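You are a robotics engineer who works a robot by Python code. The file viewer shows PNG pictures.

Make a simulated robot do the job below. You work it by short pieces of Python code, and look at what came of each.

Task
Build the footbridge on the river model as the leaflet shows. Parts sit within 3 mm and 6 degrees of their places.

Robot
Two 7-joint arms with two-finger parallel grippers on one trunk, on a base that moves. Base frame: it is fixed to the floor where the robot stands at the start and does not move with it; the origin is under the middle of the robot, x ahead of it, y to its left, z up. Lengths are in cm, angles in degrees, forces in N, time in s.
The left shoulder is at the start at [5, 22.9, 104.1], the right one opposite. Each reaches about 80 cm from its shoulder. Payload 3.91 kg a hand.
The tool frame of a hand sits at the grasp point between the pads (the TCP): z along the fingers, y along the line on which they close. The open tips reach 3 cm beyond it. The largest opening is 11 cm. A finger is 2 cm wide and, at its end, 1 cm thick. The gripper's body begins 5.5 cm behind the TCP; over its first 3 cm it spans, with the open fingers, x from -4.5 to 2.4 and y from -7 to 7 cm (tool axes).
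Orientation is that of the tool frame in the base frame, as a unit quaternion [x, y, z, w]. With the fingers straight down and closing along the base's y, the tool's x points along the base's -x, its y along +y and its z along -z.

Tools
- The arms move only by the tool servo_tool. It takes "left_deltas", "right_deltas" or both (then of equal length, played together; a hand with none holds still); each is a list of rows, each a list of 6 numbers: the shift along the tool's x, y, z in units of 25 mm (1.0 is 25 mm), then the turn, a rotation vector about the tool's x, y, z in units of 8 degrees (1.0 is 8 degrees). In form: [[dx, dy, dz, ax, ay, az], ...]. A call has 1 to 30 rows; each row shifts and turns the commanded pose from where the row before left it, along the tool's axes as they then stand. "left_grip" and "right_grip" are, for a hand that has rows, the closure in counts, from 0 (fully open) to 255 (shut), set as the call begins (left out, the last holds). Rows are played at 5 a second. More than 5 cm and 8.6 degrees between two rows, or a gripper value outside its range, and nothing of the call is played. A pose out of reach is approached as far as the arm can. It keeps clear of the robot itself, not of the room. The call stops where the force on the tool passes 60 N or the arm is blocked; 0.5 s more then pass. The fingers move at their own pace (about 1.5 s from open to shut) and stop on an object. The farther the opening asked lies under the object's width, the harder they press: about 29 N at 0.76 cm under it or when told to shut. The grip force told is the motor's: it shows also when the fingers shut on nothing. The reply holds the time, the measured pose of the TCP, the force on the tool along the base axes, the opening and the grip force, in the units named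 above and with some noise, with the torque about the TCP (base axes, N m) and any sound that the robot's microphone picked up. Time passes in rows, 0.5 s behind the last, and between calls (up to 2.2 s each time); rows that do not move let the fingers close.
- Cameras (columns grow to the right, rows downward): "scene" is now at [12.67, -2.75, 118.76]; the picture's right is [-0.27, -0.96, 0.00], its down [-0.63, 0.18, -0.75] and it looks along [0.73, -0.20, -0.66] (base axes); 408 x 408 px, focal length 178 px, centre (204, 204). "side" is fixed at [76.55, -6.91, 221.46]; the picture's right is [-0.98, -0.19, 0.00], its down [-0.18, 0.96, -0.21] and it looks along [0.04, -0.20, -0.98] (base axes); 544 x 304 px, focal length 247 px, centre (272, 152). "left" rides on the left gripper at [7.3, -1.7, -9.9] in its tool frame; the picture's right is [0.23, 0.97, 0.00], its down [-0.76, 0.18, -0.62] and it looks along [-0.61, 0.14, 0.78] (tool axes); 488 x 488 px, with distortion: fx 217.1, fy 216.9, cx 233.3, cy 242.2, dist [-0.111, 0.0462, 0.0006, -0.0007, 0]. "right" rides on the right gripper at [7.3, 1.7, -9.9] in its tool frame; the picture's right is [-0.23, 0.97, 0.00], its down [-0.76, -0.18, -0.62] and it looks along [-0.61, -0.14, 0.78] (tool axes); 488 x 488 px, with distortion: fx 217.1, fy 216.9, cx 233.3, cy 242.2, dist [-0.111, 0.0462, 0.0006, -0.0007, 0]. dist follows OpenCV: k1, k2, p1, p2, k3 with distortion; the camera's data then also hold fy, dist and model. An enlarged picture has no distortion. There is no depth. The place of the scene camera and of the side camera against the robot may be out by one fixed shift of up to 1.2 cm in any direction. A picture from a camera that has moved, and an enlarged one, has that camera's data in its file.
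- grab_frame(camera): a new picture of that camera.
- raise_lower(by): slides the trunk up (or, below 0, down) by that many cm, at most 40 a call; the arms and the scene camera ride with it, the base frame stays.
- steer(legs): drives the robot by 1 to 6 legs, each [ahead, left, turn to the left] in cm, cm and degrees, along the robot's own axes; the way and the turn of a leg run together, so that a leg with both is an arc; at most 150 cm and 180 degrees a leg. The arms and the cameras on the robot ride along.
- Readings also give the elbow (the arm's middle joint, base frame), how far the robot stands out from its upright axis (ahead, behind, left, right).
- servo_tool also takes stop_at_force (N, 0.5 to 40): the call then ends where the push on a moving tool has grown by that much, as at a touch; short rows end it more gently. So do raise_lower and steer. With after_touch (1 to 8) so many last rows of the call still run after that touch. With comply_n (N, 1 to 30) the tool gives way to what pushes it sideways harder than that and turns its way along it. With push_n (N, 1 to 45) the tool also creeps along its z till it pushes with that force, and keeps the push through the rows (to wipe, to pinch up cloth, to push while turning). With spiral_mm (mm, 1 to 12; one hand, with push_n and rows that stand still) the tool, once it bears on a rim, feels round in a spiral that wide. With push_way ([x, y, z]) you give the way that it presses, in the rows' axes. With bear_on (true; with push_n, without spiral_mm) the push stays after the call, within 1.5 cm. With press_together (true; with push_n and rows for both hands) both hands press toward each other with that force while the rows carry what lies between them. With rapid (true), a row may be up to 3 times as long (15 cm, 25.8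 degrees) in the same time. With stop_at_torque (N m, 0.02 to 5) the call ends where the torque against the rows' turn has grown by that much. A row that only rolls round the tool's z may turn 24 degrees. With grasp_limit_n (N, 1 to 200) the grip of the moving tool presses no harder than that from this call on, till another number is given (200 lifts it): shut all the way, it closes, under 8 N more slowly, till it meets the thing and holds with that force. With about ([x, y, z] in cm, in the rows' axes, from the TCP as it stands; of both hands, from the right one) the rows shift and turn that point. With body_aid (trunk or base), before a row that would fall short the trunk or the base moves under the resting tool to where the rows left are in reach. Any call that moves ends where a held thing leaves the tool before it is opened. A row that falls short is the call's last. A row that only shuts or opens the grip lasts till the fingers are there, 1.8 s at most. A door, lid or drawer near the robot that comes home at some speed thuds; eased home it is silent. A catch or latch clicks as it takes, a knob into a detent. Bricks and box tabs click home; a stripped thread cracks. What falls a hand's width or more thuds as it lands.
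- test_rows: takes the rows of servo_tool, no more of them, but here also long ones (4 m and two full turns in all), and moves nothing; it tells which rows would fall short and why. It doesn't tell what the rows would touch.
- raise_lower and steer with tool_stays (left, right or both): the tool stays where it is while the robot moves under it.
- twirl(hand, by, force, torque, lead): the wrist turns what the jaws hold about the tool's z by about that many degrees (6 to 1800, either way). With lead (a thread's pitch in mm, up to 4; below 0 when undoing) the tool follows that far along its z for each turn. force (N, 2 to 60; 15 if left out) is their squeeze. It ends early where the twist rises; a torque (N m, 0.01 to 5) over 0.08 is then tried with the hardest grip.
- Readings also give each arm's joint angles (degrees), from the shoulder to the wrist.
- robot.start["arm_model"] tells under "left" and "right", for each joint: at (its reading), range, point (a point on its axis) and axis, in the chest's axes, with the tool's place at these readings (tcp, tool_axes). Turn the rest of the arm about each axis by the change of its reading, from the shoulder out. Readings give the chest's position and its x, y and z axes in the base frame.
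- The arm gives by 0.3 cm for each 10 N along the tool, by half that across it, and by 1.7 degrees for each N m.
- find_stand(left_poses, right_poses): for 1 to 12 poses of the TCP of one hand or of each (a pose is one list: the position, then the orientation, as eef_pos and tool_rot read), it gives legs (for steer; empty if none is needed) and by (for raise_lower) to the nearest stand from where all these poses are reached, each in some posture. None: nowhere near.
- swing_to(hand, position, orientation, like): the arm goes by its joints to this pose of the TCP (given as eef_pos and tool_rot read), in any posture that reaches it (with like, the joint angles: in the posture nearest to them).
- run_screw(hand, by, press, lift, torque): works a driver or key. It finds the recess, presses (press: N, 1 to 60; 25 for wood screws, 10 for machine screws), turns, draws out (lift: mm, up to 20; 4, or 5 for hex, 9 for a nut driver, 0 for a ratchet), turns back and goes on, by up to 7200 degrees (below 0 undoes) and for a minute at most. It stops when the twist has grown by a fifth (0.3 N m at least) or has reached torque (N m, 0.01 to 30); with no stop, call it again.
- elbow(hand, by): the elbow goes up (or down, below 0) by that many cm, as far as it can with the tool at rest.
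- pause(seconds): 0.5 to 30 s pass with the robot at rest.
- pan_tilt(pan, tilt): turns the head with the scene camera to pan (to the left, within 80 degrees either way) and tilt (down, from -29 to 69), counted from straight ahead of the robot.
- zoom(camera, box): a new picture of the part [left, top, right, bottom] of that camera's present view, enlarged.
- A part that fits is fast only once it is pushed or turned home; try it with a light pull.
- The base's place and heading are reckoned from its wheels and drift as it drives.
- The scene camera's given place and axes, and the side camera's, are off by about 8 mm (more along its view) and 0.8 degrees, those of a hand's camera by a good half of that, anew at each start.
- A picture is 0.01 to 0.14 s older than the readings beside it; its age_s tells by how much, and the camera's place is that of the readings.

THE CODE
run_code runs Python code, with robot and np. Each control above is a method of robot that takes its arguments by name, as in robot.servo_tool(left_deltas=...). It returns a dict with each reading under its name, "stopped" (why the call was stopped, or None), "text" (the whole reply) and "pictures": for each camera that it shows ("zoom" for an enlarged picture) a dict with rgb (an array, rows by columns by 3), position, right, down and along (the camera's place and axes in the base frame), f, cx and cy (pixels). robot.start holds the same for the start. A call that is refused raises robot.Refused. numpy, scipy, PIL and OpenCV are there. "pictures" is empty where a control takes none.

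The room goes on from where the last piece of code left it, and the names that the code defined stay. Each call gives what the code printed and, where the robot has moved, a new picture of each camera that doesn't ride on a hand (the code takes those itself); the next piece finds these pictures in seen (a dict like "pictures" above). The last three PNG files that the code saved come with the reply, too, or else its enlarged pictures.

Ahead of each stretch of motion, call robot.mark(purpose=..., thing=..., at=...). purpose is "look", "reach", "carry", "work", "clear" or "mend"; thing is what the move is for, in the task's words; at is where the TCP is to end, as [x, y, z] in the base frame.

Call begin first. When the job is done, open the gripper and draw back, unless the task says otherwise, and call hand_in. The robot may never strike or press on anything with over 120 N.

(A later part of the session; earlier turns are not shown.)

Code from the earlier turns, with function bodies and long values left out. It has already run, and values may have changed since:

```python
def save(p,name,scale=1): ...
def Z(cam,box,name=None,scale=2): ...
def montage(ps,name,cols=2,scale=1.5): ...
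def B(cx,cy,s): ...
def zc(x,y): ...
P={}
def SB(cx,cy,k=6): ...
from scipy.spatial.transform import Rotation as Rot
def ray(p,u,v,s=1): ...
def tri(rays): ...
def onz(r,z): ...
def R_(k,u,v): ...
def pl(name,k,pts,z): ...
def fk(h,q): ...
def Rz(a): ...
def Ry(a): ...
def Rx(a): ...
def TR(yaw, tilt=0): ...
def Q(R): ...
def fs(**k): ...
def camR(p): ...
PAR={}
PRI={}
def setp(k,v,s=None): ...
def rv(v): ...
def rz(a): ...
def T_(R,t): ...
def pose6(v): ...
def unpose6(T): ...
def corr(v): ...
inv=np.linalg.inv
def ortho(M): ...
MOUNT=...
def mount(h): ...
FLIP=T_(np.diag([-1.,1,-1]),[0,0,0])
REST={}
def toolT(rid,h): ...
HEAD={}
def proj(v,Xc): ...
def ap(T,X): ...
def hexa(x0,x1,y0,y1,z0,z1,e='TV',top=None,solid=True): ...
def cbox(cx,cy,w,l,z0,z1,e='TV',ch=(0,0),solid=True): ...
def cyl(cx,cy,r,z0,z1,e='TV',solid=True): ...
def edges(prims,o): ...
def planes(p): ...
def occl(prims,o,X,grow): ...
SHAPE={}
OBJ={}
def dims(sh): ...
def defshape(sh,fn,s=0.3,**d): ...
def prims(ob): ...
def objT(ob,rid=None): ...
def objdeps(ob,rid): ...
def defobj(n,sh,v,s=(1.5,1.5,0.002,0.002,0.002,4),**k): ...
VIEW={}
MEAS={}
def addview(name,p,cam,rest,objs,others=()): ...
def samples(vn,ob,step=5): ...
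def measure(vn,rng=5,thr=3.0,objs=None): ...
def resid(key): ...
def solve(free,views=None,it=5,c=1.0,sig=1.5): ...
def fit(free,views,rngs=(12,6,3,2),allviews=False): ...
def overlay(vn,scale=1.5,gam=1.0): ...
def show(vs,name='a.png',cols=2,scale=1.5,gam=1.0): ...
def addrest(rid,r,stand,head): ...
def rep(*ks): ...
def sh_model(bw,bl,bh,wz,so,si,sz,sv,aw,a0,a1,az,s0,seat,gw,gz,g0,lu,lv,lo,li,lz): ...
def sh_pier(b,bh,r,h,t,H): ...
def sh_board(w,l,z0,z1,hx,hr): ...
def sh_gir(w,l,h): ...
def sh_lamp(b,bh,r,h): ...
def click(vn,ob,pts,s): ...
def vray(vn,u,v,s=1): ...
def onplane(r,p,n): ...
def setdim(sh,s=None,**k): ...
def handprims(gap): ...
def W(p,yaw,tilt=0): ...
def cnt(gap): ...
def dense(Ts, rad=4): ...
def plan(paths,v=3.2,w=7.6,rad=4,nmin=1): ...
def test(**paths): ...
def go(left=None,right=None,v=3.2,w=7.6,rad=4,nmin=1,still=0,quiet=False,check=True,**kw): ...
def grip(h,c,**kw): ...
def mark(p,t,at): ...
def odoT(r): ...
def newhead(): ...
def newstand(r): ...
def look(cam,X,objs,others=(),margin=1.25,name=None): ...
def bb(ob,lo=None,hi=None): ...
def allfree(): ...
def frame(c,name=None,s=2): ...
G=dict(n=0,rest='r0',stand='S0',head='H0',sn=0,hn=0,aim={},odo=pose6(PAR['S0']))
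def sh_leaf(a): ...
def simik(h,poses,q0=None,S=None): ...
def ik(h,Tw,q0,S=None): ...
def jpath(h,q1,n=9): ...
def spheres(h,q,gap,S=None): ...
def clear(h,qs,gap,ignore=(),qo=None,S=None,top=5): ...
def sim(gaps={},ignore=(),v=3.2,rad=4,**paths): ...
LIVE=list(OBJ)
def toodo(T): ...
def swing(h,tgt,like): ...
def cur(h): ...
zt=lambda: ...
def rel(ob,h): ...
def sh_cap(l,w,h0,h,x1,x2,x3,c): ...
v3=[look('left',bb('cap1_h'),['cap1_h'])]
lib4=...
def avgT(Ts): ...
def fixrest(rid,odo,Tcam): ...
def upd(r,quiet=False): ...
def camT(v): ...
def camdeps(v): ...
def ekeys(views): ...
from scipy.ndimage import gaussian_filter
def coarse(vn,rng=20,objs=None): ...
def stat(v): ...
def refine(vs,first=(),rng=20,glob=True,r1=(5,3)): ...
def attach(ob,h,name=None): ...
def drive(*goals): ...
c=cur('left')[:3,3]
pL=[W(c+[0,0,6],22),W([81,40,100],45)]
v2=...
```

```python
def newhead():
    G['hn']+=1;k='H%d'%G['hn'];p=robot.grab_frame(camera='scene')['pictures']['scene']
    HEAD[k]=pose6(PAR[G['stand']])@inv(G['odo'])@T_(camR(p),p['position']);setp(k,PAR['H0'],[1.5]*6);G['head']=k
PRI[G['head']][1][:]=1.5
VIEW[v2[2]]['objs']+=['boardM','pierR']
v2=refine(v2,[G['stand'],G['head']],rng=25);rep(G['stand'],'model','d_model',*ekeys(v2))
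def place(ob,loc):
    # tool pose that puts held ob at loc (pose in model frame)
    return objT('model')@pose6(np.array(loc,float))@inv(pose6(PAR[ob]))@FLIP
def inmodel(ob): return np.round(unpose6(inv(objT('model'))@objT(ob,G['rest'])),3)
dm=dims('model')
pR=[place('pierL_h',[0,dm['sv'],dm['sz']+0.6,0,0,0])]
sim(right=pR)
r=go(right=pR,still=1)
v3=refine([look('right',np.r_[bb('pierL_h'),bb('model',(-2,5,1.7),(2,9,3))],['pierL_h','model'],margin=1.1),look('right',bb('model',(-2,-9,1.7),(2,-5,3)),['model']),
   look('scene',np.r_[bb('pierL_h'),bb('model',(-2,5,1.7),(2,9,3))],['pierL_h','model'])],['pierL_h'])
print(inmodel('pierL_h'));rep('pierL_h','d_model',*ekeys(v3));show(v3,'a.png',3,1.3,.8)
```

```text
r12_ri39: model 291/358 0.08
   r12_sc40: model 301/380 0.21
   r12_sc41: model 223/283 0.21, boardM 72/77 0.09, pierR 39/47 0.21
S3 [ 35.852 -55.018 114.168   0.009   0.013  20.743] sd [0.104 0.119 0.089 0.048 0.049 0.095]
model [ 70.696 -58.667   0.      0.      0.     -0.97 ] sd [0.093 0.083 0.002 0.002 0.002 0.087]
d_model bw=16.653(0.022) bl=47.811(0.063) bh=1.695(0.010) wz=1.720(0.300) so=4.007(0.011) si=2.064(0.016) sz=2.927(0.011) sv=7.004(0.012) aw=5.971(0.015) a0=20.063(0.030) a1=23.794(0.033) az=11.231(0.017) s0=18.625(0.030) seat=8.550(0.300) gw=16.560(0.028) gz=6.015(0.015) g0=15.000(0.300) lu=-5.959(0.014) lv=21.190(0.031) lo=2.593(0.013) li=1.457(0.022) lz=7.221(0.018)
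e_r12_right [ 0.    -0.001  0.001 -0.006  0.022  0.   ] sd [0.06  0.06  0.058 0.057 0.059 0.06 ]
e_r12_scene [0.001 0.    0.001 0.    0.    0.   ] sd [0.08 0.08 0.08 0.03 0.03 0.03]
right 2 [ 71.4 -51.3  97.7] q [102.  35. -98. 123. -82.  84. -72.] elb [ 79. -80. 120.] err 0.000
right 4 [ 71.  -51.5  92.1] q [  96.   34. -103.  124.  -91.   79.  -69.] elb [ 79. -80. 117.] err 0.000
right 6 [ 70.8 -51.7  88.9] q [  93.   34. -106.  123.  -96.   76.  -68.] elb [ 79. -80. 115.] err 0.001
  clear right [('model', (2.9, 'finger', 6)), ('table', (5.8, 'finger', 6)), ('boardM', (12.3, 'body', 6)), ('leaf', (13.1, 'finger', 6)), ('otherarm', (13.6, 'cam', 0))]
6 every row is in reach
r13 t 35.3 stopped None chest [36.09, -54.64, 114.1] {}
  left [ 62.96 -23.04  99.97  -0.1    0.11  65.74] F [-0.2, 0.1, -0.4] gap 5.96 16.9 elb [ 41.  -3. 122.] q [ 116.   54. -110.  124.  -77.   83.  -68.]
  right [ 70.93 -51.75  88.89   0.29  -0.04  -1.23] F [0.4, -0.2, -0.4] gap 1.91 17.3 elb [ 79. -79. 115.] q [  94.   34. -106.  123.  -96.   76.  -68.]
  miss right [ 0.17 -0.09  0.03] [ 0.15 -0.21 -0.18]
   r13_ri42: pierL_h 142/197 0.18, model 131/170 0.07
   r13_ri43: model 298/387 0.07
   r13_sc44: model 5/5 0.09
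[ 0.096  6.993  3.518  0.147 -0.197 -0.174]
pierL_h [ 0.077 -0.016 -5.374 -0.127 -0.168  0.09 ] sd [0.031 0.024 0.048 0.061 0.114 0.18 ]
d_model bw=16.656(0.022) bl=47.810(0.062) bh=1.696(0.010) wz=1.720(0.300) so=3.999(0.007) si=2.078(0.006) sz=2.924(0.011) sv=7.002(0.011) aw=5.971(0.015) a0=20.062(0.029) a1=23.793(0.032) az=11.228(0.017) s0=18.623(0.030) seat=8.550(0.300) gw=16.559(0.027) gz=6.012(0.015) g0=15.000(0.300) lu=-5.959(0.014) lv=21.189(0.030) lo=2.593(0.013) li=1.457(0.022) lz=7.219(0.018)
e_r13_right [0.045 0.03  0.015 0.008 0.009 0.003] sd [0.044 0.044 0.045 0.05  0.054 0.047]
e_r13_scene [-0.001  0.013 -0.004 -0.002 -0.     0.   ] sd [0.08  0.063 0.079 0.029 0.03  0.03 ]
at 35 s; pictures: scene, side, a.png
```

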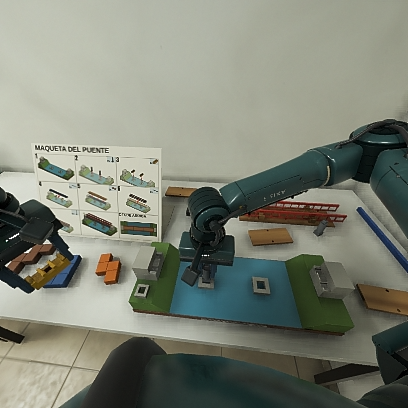

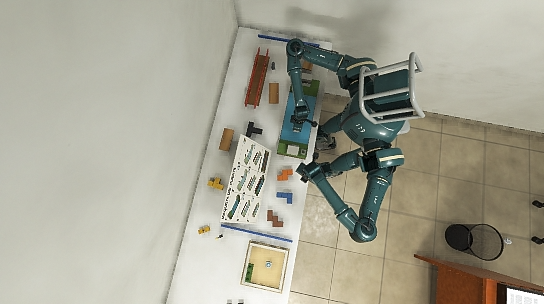

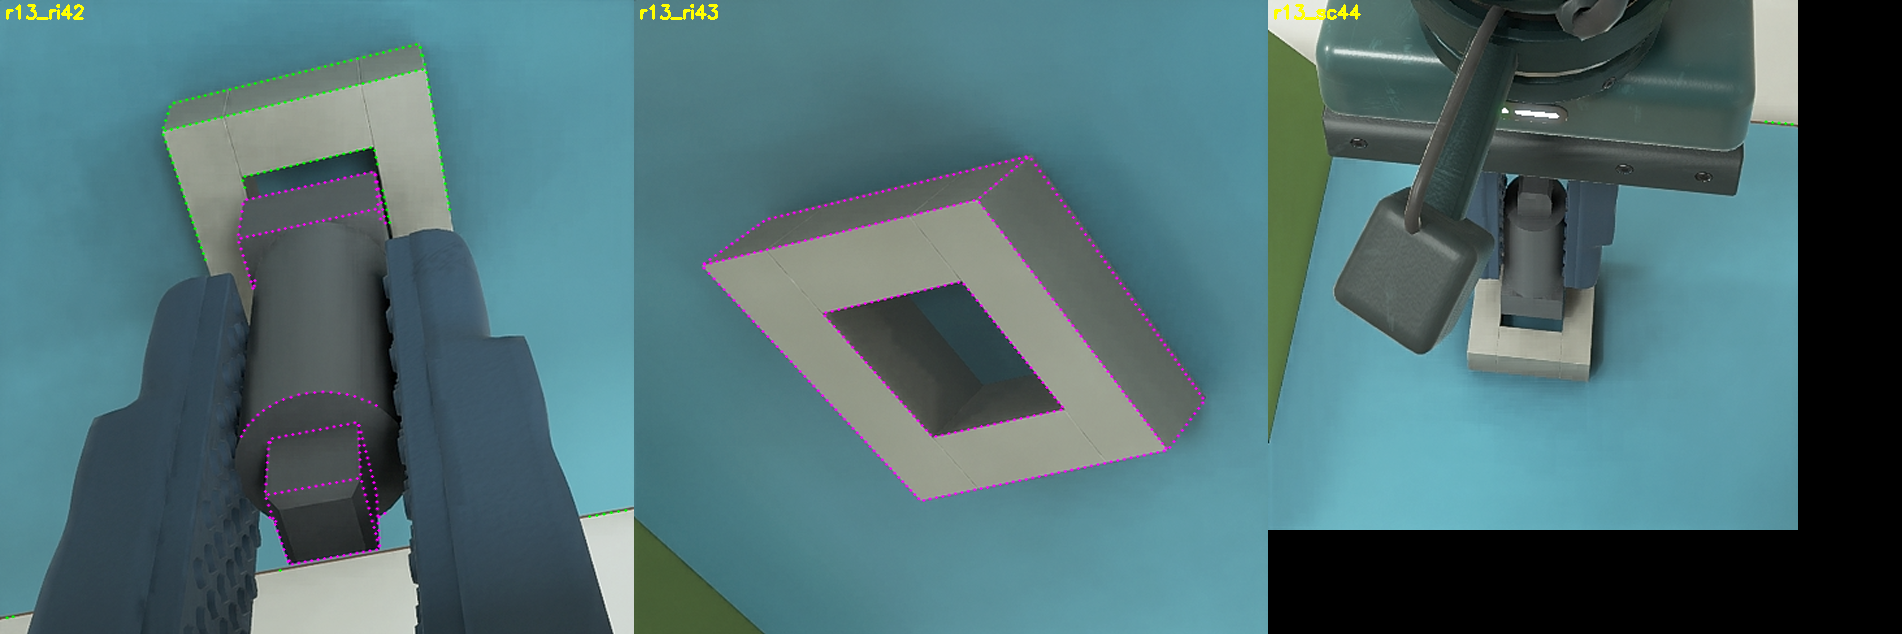

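```python
def spot(h,ob,lo,hi,extra=(),others=(),glob=False,rng=12):
    vs=refine([look(h,np.r_[bb(ob),bb('model',lo,hi)],[ob,'model']+list(extra),others,margin=1.1)],[ob],glob=glob,rng=rng)
    print('in model',inmodel(ob),'in hand',np.round(PAR[ob],3));return vs
r=go(right=[place('pierL_h',[0,dm['sv'],dm['sz']+0.2,0,0,0])],still=1)
v3=spot('right','pierL_h',(-2,5,1.7),(2,9,3));show(v3,'a.png',1,1.6,.8)
```

```text
r14 t 35.8 stopped None chest [36.08, -54.64, 114.09] {}
  left [ 62.9  -23.01  99.96  -0.1    0.12  65.7 ] F [0.1, -0.6, -0.4] gap 5.96 17.2 elb [ 41.  -3. 122.] q [ 116.   54. -110.  124.  -77.   83.  -69.]
  right [ 70.56 -51.64  88.45   0.22   0.51  -0.62] F [0.6, 0.3, 0.4] gap 1.91 17.1 elb [ 80. -79. 115.] q [  93.   33. -107.  123.  -96.   76.  -69.]
  miss right [-0.19  0.02 -0.02] [0.09 0.34 0.44]
   r14_ri45: pierL_h 142/217 0.10, model 158/159 0.21
in model [-0.138  6.975  3.097  0.153  0.324  0.474] in hand [ 0.078 -0.01  -5.373 -0.061 -0.174  0.132]
at 36 s; pictures: scene, side, a.png
```

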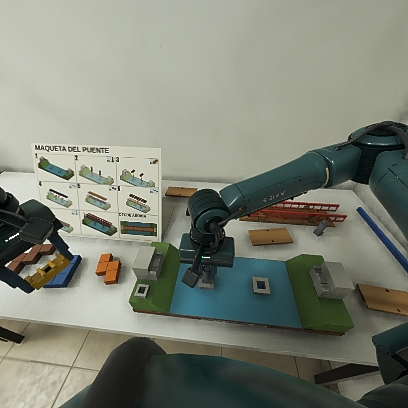

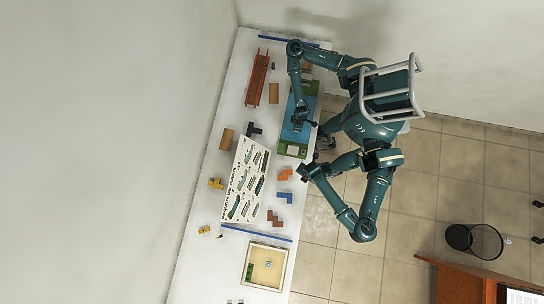

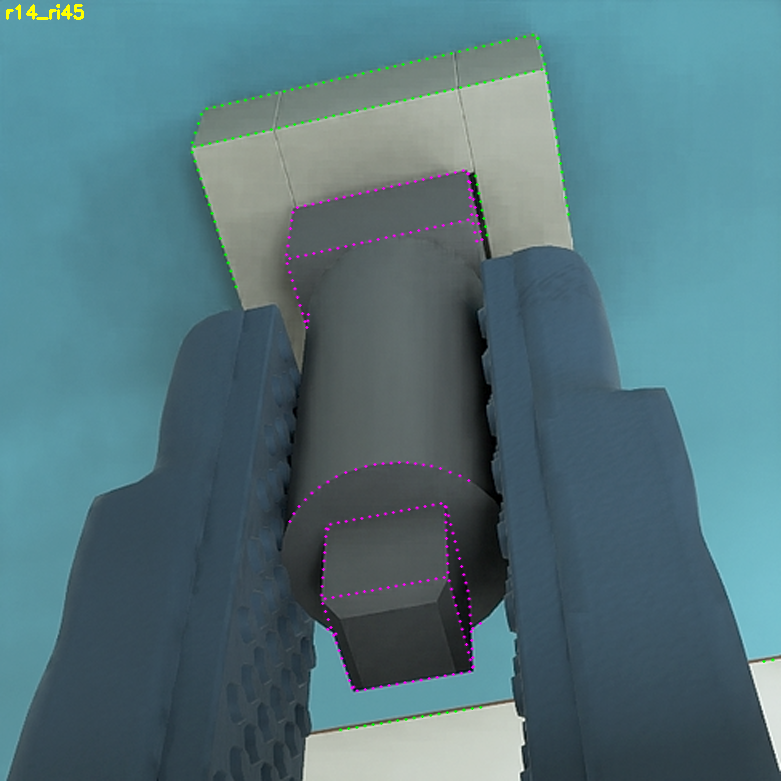

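```python
for rid in ('r12','r13','r14'):
    r=REST[rid]['r'];Tr=T_(Rot.from_quat(r['right_tool_rot']).as_matrix(),r['right_eef_pos']);t,R,_,_=fk('right',r['right_joint angles']);Tf=T_(ortho(np.array(r['chest axes']).T),r['chest position'])@T_(ortho(R),t)
    Tc=[v for v in VIEW.values() if v['rest']==rid and v['cam']=='right'][0]['T0']@inv(MOUNT['right'])
    print(rid,r['right_joint angles']);
    for n,T in(('read',Tr),('fk',Tf),('cam',Tc),('vis',toolT(rid,'right'))):print('   ',n,np.round(unpose6(T@FLIP),2))
print(np.round(unpose6(G['aim']['right']@FLIP),2))
r=upd(robot.pause(seconds=0.5))
v3=spot('right','pierL_h',(-2,5,1.7),(2,9,3));print(r['text'])
```

```text
r12 [105.4, 34.6, -94.7, 121.4, -77.3, 87.0, -73.7]
    read [ 71.8  -50.63 100.74  -0.    -0.23   0.69]
    fk [ 71.91 -50.56 100.88   0.01  -0.25   0.69]
    cam [ 71.64 -50.53 100.84  -0.05  -0.22   0.75]
    vis [ 71.58 -51.21 100.87  -0.02  -0.2    0.35]
r13 [93.6, 33.5, -106.5, 123.1, -95.7, 76.0, -68.2]
    read [ 71.11 -51.23  88.76   0.34   0.    -0.92]
    fk [ 71.19 -51.04  88.88   0.28  -0.11  -0.89]
    cam [ 71.09 -51.07  88.85   0.24  -0.07  -0.78]
    vis [ 70.83 -51.68  88.86   0.27  -0.03  -1.23]
r14 [93.0, 33.4, -106.8, 123.0, -95.8, 75.6, -68.8]
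    read [ 70.84 -51.04  88.36   0.23   0.46  -0.23]
    fk [ 70.91 -51.08  88.43   0.17   0.53  -0.27]
    cam [ 70.7  -51.    88.43   0.26   0.47  -0.26]
    vis [ 70.64 -51.7   88.44   0.21   0.5   -0.63]
[ 70.75 -51.66  88.47   0.13   0.17  -1.06]
r15 t 36.3 stopped None chest [36.08, -54.64, 114.09] {'left_mean force': [0.27, 0.02, -0.25], 'right_mean force': [0.1, 0.19, -0.35]}
  left [ 62.9  -23.01  99.96  -0.1    0.11  65.71] F [-0.3, -0.3, 0.2] gap 5.96 17.1 elb [ 41.  -3. 122.] q [ 116.   54. -110.  124.  -77.   83.  -69.]
  right [ 70.58 -51.62  88.5    0.26   0.47  -0.66] F [0.0, -0.4, -0.6] gap 1.91 17.5 elb [ 80. -79. 115.] q [  93.   33. -107.  123.  -96.   76.  -69.]
   r15_ri46: pierL_h 150/215 0.10, model 161/161 0.22
in model [-0.13   6.973  3.121  0.192  0.294  0.386] in hand [ 0.076 -0.011 -5.374 -0.063 -0.173  0.088]
t: 36.3
left_eef_pos: [62.96, -22.38, 99.96]
left_tool_rot: [-0.545, 0.838, -0.001, 0.0]
left_ft_force: [-0.3, -0.3, 0.2]
left_mean force: [0.27, 0.02, -0.25]
left_wrist_torque: [-0.04, -0.03, 0.0]
left_finger_gap: 5.96
left_gripper_force: 17.1
left_joint angles: [115.8, 54.5, -109.5, 124.2, -76.7, 83.3, -68.6]
left_elbow: [40.64, -2.6, 122.06]
right_eef_pos: [70.84, -51.04, 88.39]
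right_tool_rot: [0.002, 1.0, 0.002, -0.004]
right_ft_force: [0.0, -0.4, -0.6]
right_mean force: [0.1, 0.19, -0.35]
right_wrist_torque: [0.03, -0.01, 0.01]
right_finger_gap: 1.91
right_gripper_force: 17.5
right_joint angles: [93.1, 33.4, -106.7, 123.0, -95.8, 75.6, -68.7]
right_elbow: [79.57, -79.17, 114.9]
trunk travel left (down, up): [-36.0, 14.3]
robot x, y, heading: [35.82, -54.45, 21.2]
stands out: [42.3, 29.5, 53.6, 44.8]
chest position: [36.08, -54.64, 114.09]
chest axes: [[0.9333, 0.359, 0.0], [-0.359, 0.9333, 0.0], [0.0, 0.0, 1.0]]
head pan, tilt: [-15.8, 41.0]
at 36 s; pictures: scene, side, 150_zoom.png
```

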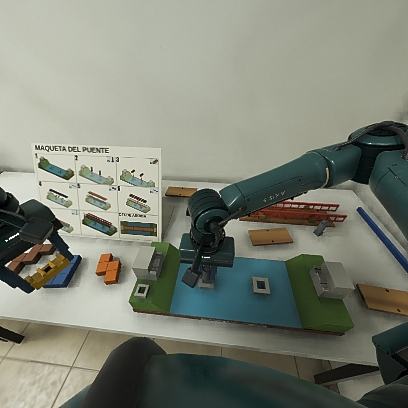

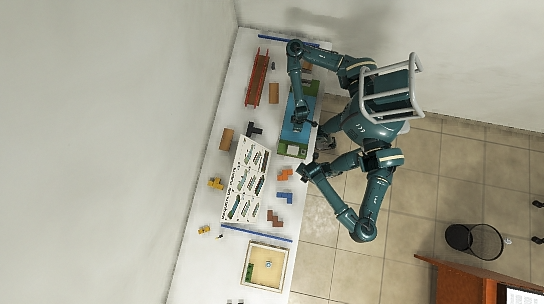

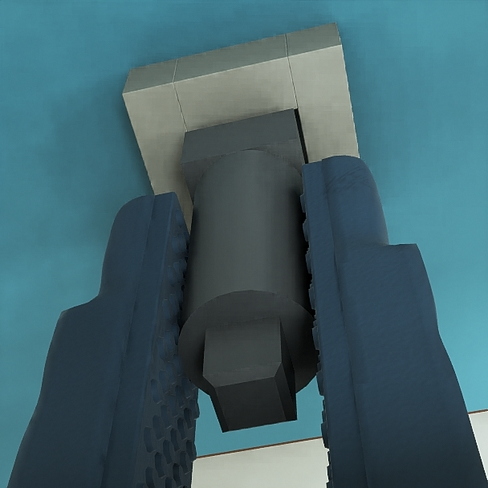

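```python
def nudge(h,d,n=2,still=1,turn=(0,0,0),about=None,frame_='model',**kw):
    T=cur(h);Rm=objT('model')[:3,:3] if frame_=='model' else np.eye(3);T2=T.copy();c=T[:3,3] if about is None else about
    Rr=rv(Rm@np.array(turn,float));T2[:3,:3]=Rr@T[:3,:3];T2[:3,3]=c+Rr@(T[:3,3]-c)+Rm@np.array(d,float);M=inv(T)@T2
    row=[float(x) for x in np.r_[M[:3,3]/2.5,Rot.from_matrix(M[:3,:3]).as_rotvec(degrees=True)/8]/n]
    r=upd(robot.servo_tool(**{h+'_deltas':[row]*n+[[0]*6]*still},**kw),True)
    print('  asked',np.round(d,3),'moved',np.round(Rm.T@(cur(h)[:3,3]-T[:3,3]),2),'F',r[h+'_ft_force'],'tq',r[h+'_wrist_torque'],'gap',r[h+'_finger_gap']);return r
r=nudge('right',[0.13,0.025,-0.06])
v3=spot('right','pierL_h',(-2,5,1.7),(2,9,3));show(v3,'a.png',1,1.6,.8)
```

```text
r16 t 37.0 stopped None chest [36.08, -54.64, 114.09] {}
  asked [ 0.13   0.025 -0.06 ] moved [ 0.15  0.05 -0.09] F [-0.1, 0.4, -0.4] tq [0.0, 0.02, -0.01] gap 1.91
   r16_ri47: pierL_h 143/208 0.10, model 174/175 0.17
in model [0.034 6.995 3.017 0.191 0.331 0.407] in hand [ 0.077 -0.009 -5.372 -0.052 -0.168  0.106]
at 37 s; pictures: scene, side, a.png
```

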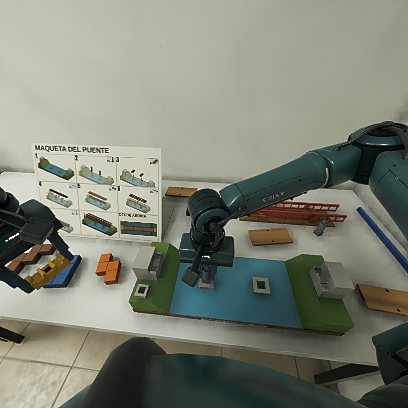

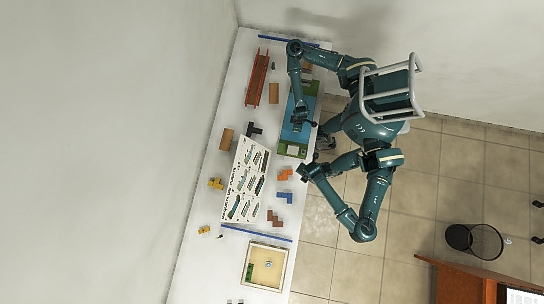

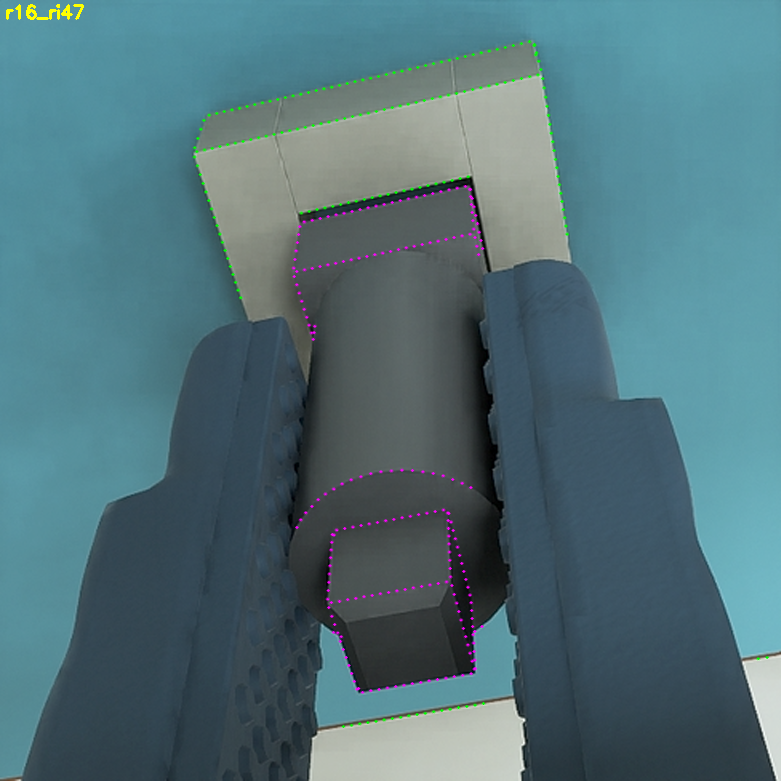

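```python
r=nudge('right',[-0.03,0,-1.5],n=10,stop_at_force=4)
v3=spot('right','pierL_h',(-2,5,1.7),(2,9,3));show(v3,'a.png',1,1.6,.8)
```

```text
r17 t 39.8 stopped stopped in row 11 (right hand): the force on the tool changed by as much as was asked; the commanded pose now lies on the row's line, as far along as the tool got chest [36.07, -54.64, 114.09] {'stopped in row 11 (right hand)': "the force on the tool changed by as much as was asked; the commanded pose now lies on the row's line, as far along as the tool got"}
  asked [-0.03  0.   -1.5 ] moved [-0.03  0.1  -1.35] F [-0.5, -0.3, 0.5] tq [-0.04, -0.03, 0.0] gap 1.91
   r17_ri48: pierL_h 99/143 0.10, model 169/172 0.20
in model [ 0.034  7.023  1.662 -0.056  0.464  0.371] in hand [ 0.053 -0.013 -5.376 -0.079  0.078  0.145]
at 40 s; pictures: scene, side, a.png
```

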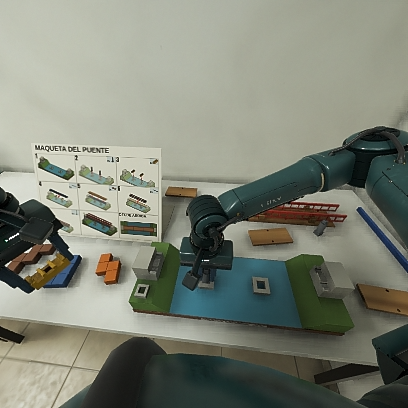

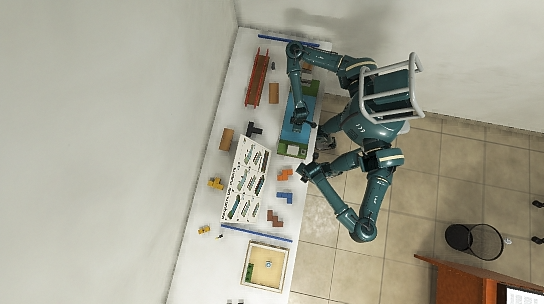

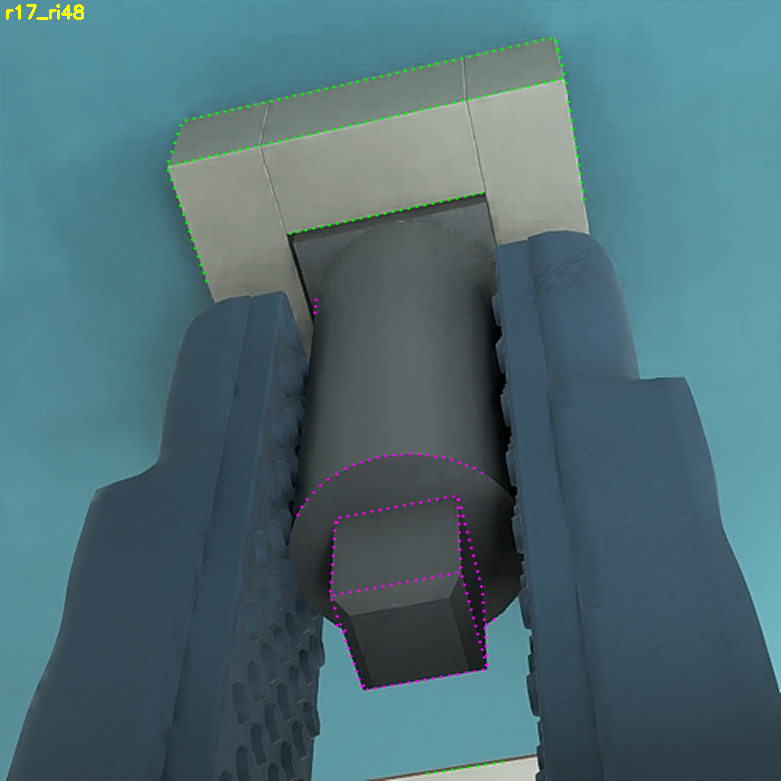

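```python
def sh_rail(l,w,z0,z1,z2,z3,wb,ps,pw,pd,pr):
    L=[cbox(0,0,w,l,z2,z3,'TVB'),cbox(0,0,wb,l,z0,z1,'TVB')]
    L+=[cbox(0,i*ps,pw,pw,z1,z2,'V') for i in range(-7,8)]
    L+=[cyl(0,i*pd,pr,0.15,z0,'V') for i in(-1,0,1)]
    return L
defshape('rail',sh_rail,s=0.1,l=39.5,w=0.6,z0=0.95,z1=1.35,z2=3.2,z3=4.15,wb=0.6,ps=2.79,pw=0.36,pd=13.33,pr=0.25)
defobj('railN','rail',[97.05,-79.15,0.62,0,0,-0.8],(1,1,.2,.1,1.5,1));defobj('railF','rail',[102.65,-79.25,0.62,0,0,-0.8],(1,1,.2,.1,1.5,1));LIVE+=['railN','railF']
def detach(ob,name,s=(.1,.1,.06,1.5,1.5,1.5)):
    defobj(name,OBJ[ob]['shape'],inmodel(ob),s,on='model');LIVE.append(name)
detach('pierL_h','P1')
mark('clear','pier',cur('right')[:3,3]+[0,0,8])
r=grip('right',cnt(4.0))
c=cur('right')[:3,3];pr=PAR['pierR'];yw=unpose6(cur('right')@FLIP)[5]
pR=[W(c+[0,0,9],yw),W([86,-76,96],-45),W([pr[0],pr[1],90.6],pr[5]-90)]
sim(right=pR,rad=3)
```

```text
r18 t 40.4 stopped None chest [36.08, -54.64, 114.09] {'left_mean force': [-0.4, -0.33, -0.24], 'right_mean force': [0.05, 0.17, -0.03]}
  left [ 62.9  -23.01  99.96  -0.1    0.12  65.71] F [0.0, -0.4, -0.8] gap 5.96 17.1 elb [ 41.  -3. 122.] q [ 116.   54. -110.  124.  -77.   83.  -69.]
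  right [ 70.79 -51.6   86.99  -0.     0.41  -0.74] F [-1.3, -0.3, 0.9] gap 4.01 0.0 elb [ 80. -79. 114.] q [  91.   33. -108.  122.  -98.   75.  -69.]
right 6 [ 75.2 -58.7  96. ] q [ 102.   51. -102.  127.  -85.   83.  -71.] elb [ 76. -89. 118.] err 0.000
right 12 [ 85.2 -74.8  95.9] q [ 104.   76. -105.  114.  -87.   88.  -79.] elb [ 68. -99. 116.] err 0.000
right 18 [ 91.6 -88.7  90.6] q [  99.   83. -109.   91.  -89.   81.  -88.] elb [  65. -101.  114.] err 0.000
  clear right [('P1', (0.1, 'finger', 0)), ('model', (1.0, 'finger', 0)), ('pierR', (1.1, 'finger', 18)), ('railN', (2.8, 'finger', 18)), ('table', (3.9, 'finger', 0))]
18 every row is in reach
at 40 s; pictures: scene, side
```

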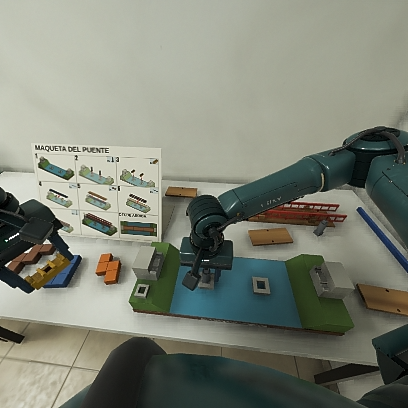

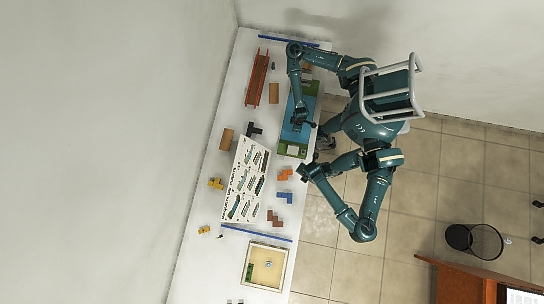

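```python
mark('reach','pier',[pr[0],pr[1],85.2])
r=go(right=pR,rad=3,v=3.6)
for v in('c_rail','c_modelL','c_modelR','s1','s3','r12_sc41','r2_sc19'):VIEW[v]['objs']+=['railN','railF']
print(fit(['railN','railF','d_rail'],['c_rail','c_modelL','c_modelR','s1','s3','r12_sc41','r2_sc19'],rngs=(4,3,2,2)))
v2=refine([look('right',bb('pierR'),['pierR','railN']),look('right',bb('railN',(-1,-2,0),(6,14,4)),['railN','railF']),look('right',bb('boardM'),['boardM']),look('scene',bb('P1',(-3,-3,0),(3,3,7)),['P1','model'])],['P1'])
rep('pierR','P1','railN','railF','d_rail','d_board',*ekeys(v2));print(rel('pierR','right'));show(v2+['c_rail','s3'],'a.png',3,1.2,.8)
```

```text
r19 t 43.9 stopped None chest [36.06, -54.64, 114.12] {}
  left [ 62.89 -23.01  99.98  -0.1    0.11  65.71] F [-0.5, -1.0, -1.1] gap 5.96 17.7 elb [ 41.  -3. 122.] q [ 116.   54. -110.  124.  -77.   83.  -69.]
  right [ 91.56 -88.78  90.46   0.05   0.22 -63.19] F [0.0, -0.4, -0.6] gap 4.01 0.1 elb [  65. -101.  114.] q [  93.   83. -102.   91.  -90.   81.  -88.]
  miss right [-0.08 -0.06 -0.14] [0.22 0.05 0.02]
(4212, 0.198)
   r19_ri49: pierR 321/371 0.14
   r19_ri50: railN 719/797 0.10, railF 854/916 0.11
   r19_ri51: boardM 9/10 0.48
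   r19_sc52: P1 67/71 0.16, model 143/143 0.11
pierR [ 91.692 -88.727   0.      0.      0.     26.801] sd [0.111 0.097 0.002 0.002 0.002 0.198]
P1 [ 0.01   7.034  1.656 -0.174  0.169  0.34 ] sd [0.078 0.035 0.058 0.37  0.747 1.193]
railN [ 97.161 -79.167   0.539   0.024  -0.158  -0.882] sd [0.104 0.096 0.049 0.033 0.137 0.081]
railF [102.769 -79.262   0.53    0.011  -0.231  -0.904] sd [0.107 0.101 0.049 0.036 0.189 0.084]
d_rail l=39.285(0.057) w=0.586(0.005) z0=0.971(0.048) z1=1.319(0.048) z2=3.179(0.047) z3=4.137(0.048) wb=0.587(0.005) ps=2.778(0.003) pw=0.320(0.005) pd=13.361(0.042) pr=0.276(0.015)
d_board w=6.007(0.017) l=13.300(0.029) z0=0.730(0.020) z1=1.582(0.015) hx=2.299(0.044) hr=0.331(0.028)
e_r19_right [-0.03  -0.033  0.021 -0.008  0.001 -0.019] sd [0.044 0.047 0.035 0.045 0.048 0.042]
e_r19_scene [ 0.02   0.013  0.04  -0.005  0.002  0.001] sd [0.06  0.055 0.067 0.029 0.029 0.029]
[ -0.053   0.138 -10.472  -0.229   0.064  89.986]
at 44 s; pictures: scene, side, a.png
```

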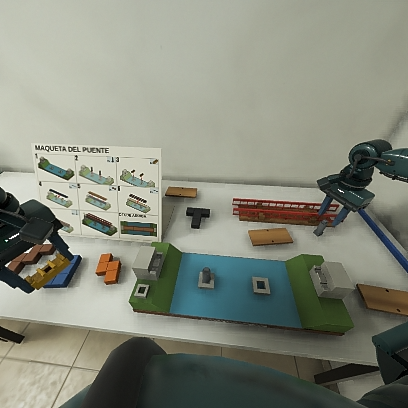

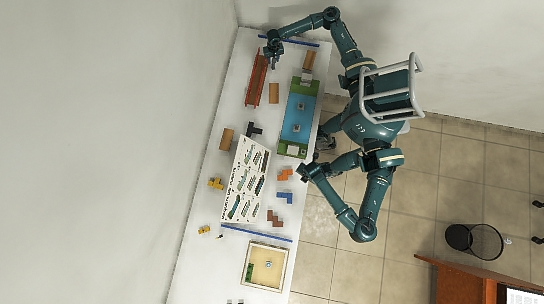

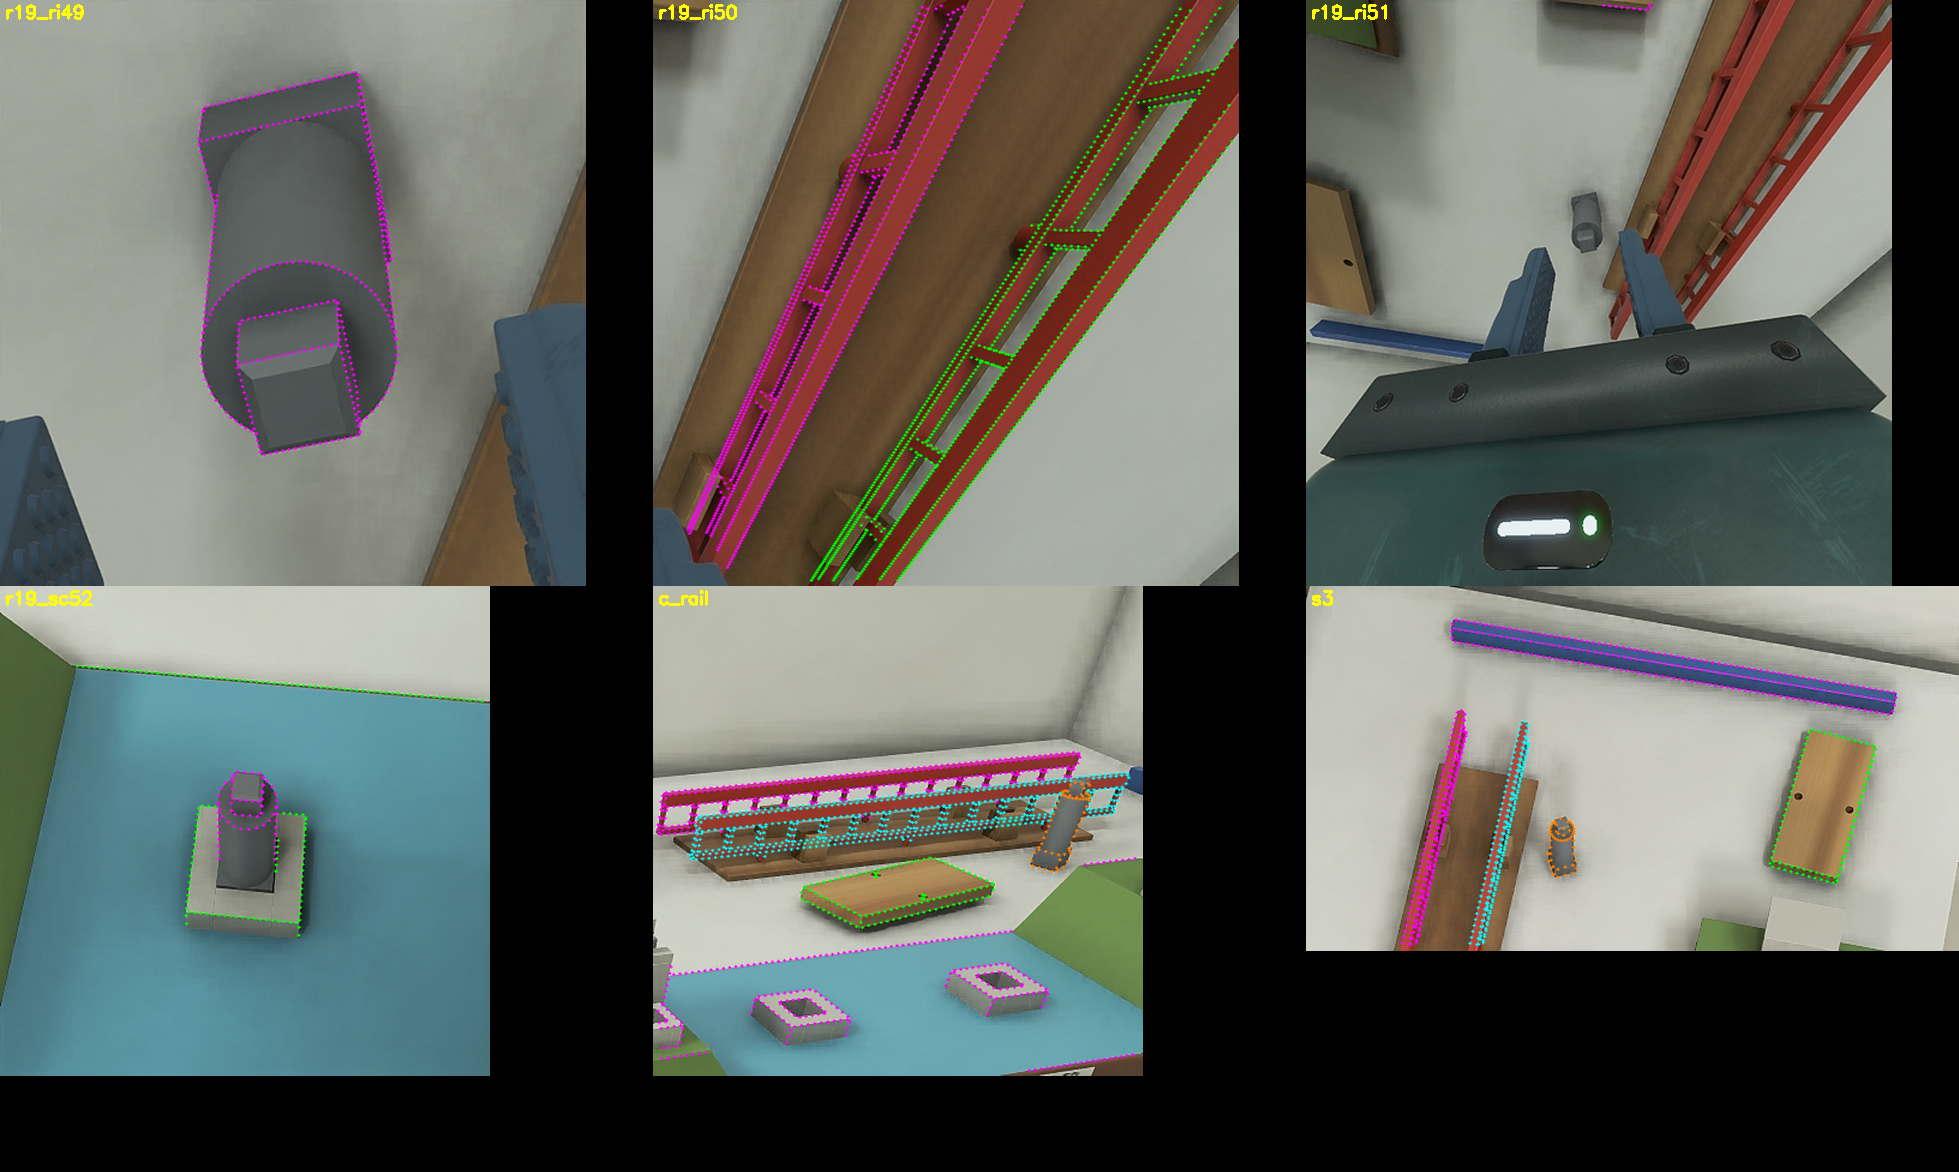

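```python
def check_at(h,ob,box=None,tol=0.25,others=()):
    vs=refine([look(h,bb(ob) if box is None else bb(ob,*box),[ob],others)],glob=False);v=rel(ob,h);print('rel',v)
    r_=resid((vs[0],ob));n=len(samples(vs[0],ob)[0])
    if (np.abs(r_)<1).sum()<0.5*n or abs(v[1])>tol:
        show(vs,'a.png',1,2);raise RuntimeError('not as expected')
    return vs
def take(h,ob,name=None,box=None,N=20):
    nm=attach(ob,h,name);r=grip(h,255,grasp_limit_n=N)
    vs=refine([look(h,bb(nm) if box is None else bb(nm,*box),[nm])],[nm],glob=False);rep(nm);return vs
pr=PAR['pierR'];r=go(right=[W([pr[0],pr[1],zt()+5.3],pr[5]-90)],v=2)
va=check_at('right','pierR');vb=take('right','pierR')
c=cur('right')[:3,3];tg=place('pierR_h',[0,-dm['sv'],dm['sz']+0.5,0,0,0]);up=lambda T,d:T_(T[:3,:3],T[:3,3]+[0,0,d])
pR=[up(cur('right'),8),W([83,-73,94],-78),up(tg,3.5),tg];sim(right=pR,rad=3);show(va+vb,'a.png',2,1.2,.8)
```

```text
r20 t 45.3 stopped None chest [36.08, -54.64, 114.13] {}
  left [ 62.97 -23.06  99.94  -0.08   0.1   65.72] F [0.1, 0.0, 0.0] gap 5.96 17.6 elb [ 41.  -3. 122.] q [ 116.   54. -110.  124.  -77.   83.  -68.]
  right [ 91.64 -88.67  85.31  -0.19  -0.34 -63.21] F [-0.2, 0.6, -0.8] gap 4.01 0.0 elb [  66. -100.  114.] q [  93.   81. -111.   89.  -90.   72.  -88.]
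  miss right [-0.05  0.05  0.07] [-0.39  0.02 -0.01]
   r20_ri53: pierR 312/367 0.13
rel [-0.021  0.022 -5.343  0.334 -0.158 90.011]
pierR_h [-0.021   0.0217 -5.3433  0.3339 -0.1575 90.0106]
r21 t 46.5 stopped None chest [36.08, -54.64, 114.13] {'left_mean force': [-0.03, 0.06, -0.24], 'right_mean force': [0.16, -0.1, 0.02]}
  left [ 62.97 -23.06  99.94  -0.08   0.1   65.72] F [0.3, -0.2, 0.1] gap 5.96 16.9 elb [ 41.  -3. 122.] q [ 116.   54. -110.  124.  -77.   83.  -68.]
  right [ 91.67 -88.67  85.33  -0.15  -0.37 -63.2 ] F [0.3, -0.2, -0.8] gap 1.92 18.4 elb [  66. -100.  114.] q [  93.   81. -111.   89.  -90.   72.  -88.]
   r21_ri54: pierR_h 197/234 0.09
pierR_h [-0.015 -0.005 -5.343  0.316 -0.069 89.998] sd [0.009 0.006 0.02  0.094 0.06  0.242]
right 5 [ 88.7 -83.2  93.6] q [ 102.   83. -106.  103.  -90.   86.  -71.] elb [  65. -101.  115.] err 0.000
right 10 [ 79.4 -70.9  93.5] q [ 101.   75. -106.  127.  -91.   84.  -26.] elb [ 68. -99. 115.] err 0.000
right 15 [ 70.7 -65.7  88.7] q [  94.   65. -110.  140. -102.   78.    8.] elb [ 72. -95. 114.] err 0.000
  clear right [('table', (2.3, 'finger', 0)), ('railN', (2.7, 'finger', 2)), ('model', (2.8, 'finger', 15)), ('railF', (5.7, 'body', 0)), ('wallR', (7.2, 'upper', 4))]
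15 every row is in reach
at 47 s; pictures: scene, side, a.png
```

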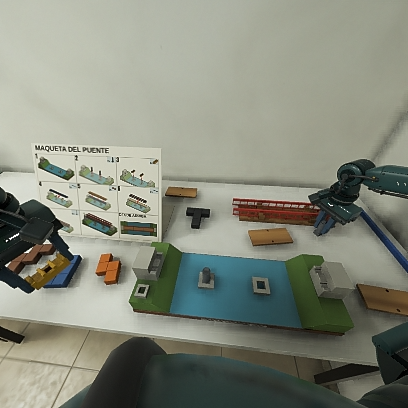

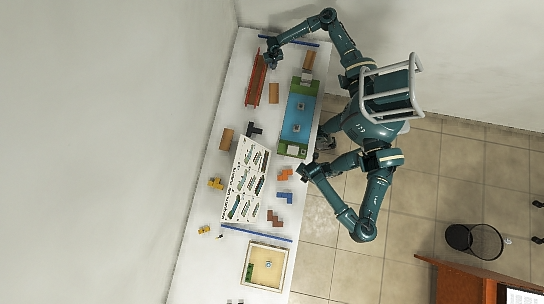

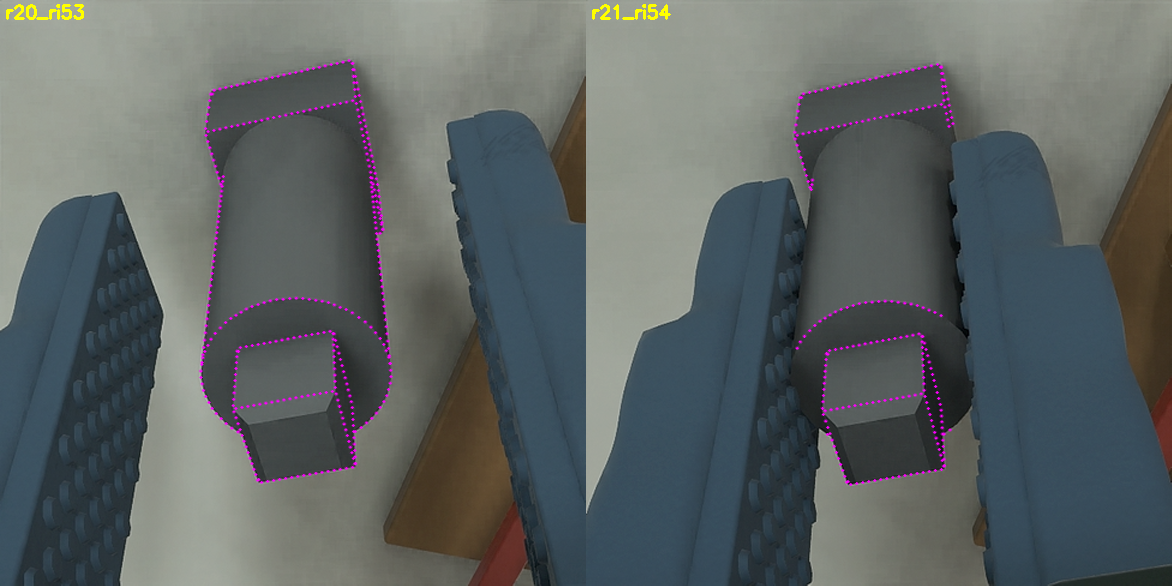

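```python
mark('carry','pier',up(tg,-1.75));r=go(right=pR,rad=3,still=1)
v3=spot('right','pierR_h',(-2,-9,1.7),(2,-5,3),glob=True,rng=20);show(v3,'a.png',1,1.6,.8)
```

```text
r22 t 49.9 stopped None chest [36.08, -54.64, 114.1] {}
  left [ 62.97 -23.07  99.95  -0.1    0.11  65.69] F [-0.7, 0.2, -0.2] gap 5.96 16.9 elb [ 41.  -3. 122.] q [ 116.   54. -110.  124.  -77.   83.  -69.]
  right [ 70.8  -65.75  88.89  -0.27  -0.31 -90.86] F [-0.1, 0.1, -0.1] gap 1.92 18.0 elb [ 73. -94. 114.] q [  94.   65. -110.  140. -101.   78.    7.]
  miss right [ 0.15 -0.08  0.18] [0.01 0.2  0.07]
   r22_ri55: pierR_h 169/203 0.09, model 131/132 0.12
in model [ 0.149 -7.062  3.563  0.061  0.147  0.108] in hand [-0.016 -0.004 -5.345  0.344 -0.081 90.009]
at 50 s; pictures: scene, side, a.png
```

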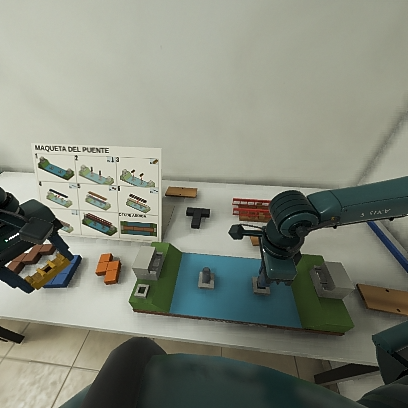

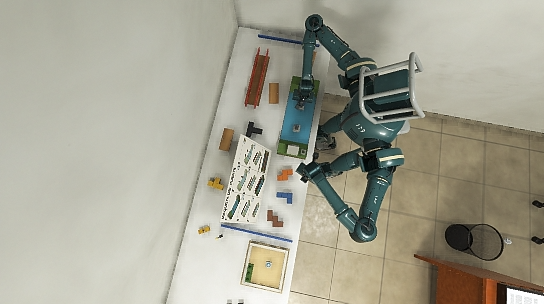

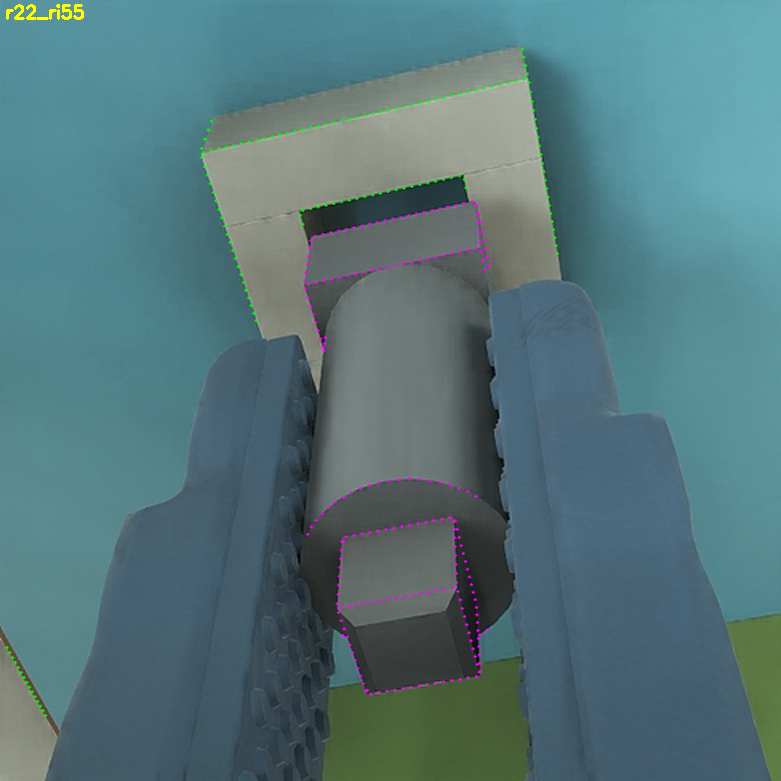

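```python
r=nudge('right',[-0.13,0.055,-0.47],n=2)
v3=spot('right','pierR_h',(-2,-9,1.7),(2,-5,3));show(v3,'a.png',1,1.2,.8)
```

```text
r23 t 50.6 stopped None chest [36.08, -54.64, 114.1] {}
  asked [-0.13   0.055 -0.47 ] moved [-0.02  0.21 -0.46] F [0.7, 0.2, -0.4] tq [-0.02, -0.01, 0.01] gap 1.92
   r23_ri56: pierR_h 177/213 0.10, model 93/93 0.09
in model [ 0.116 -6.859  3.097  0.095  0.2    0.099] in hand [-0.017 -0.003 -5.346  0.34  -0.076 90.011]
at 51 s; pictures: scene, side, a.png
```

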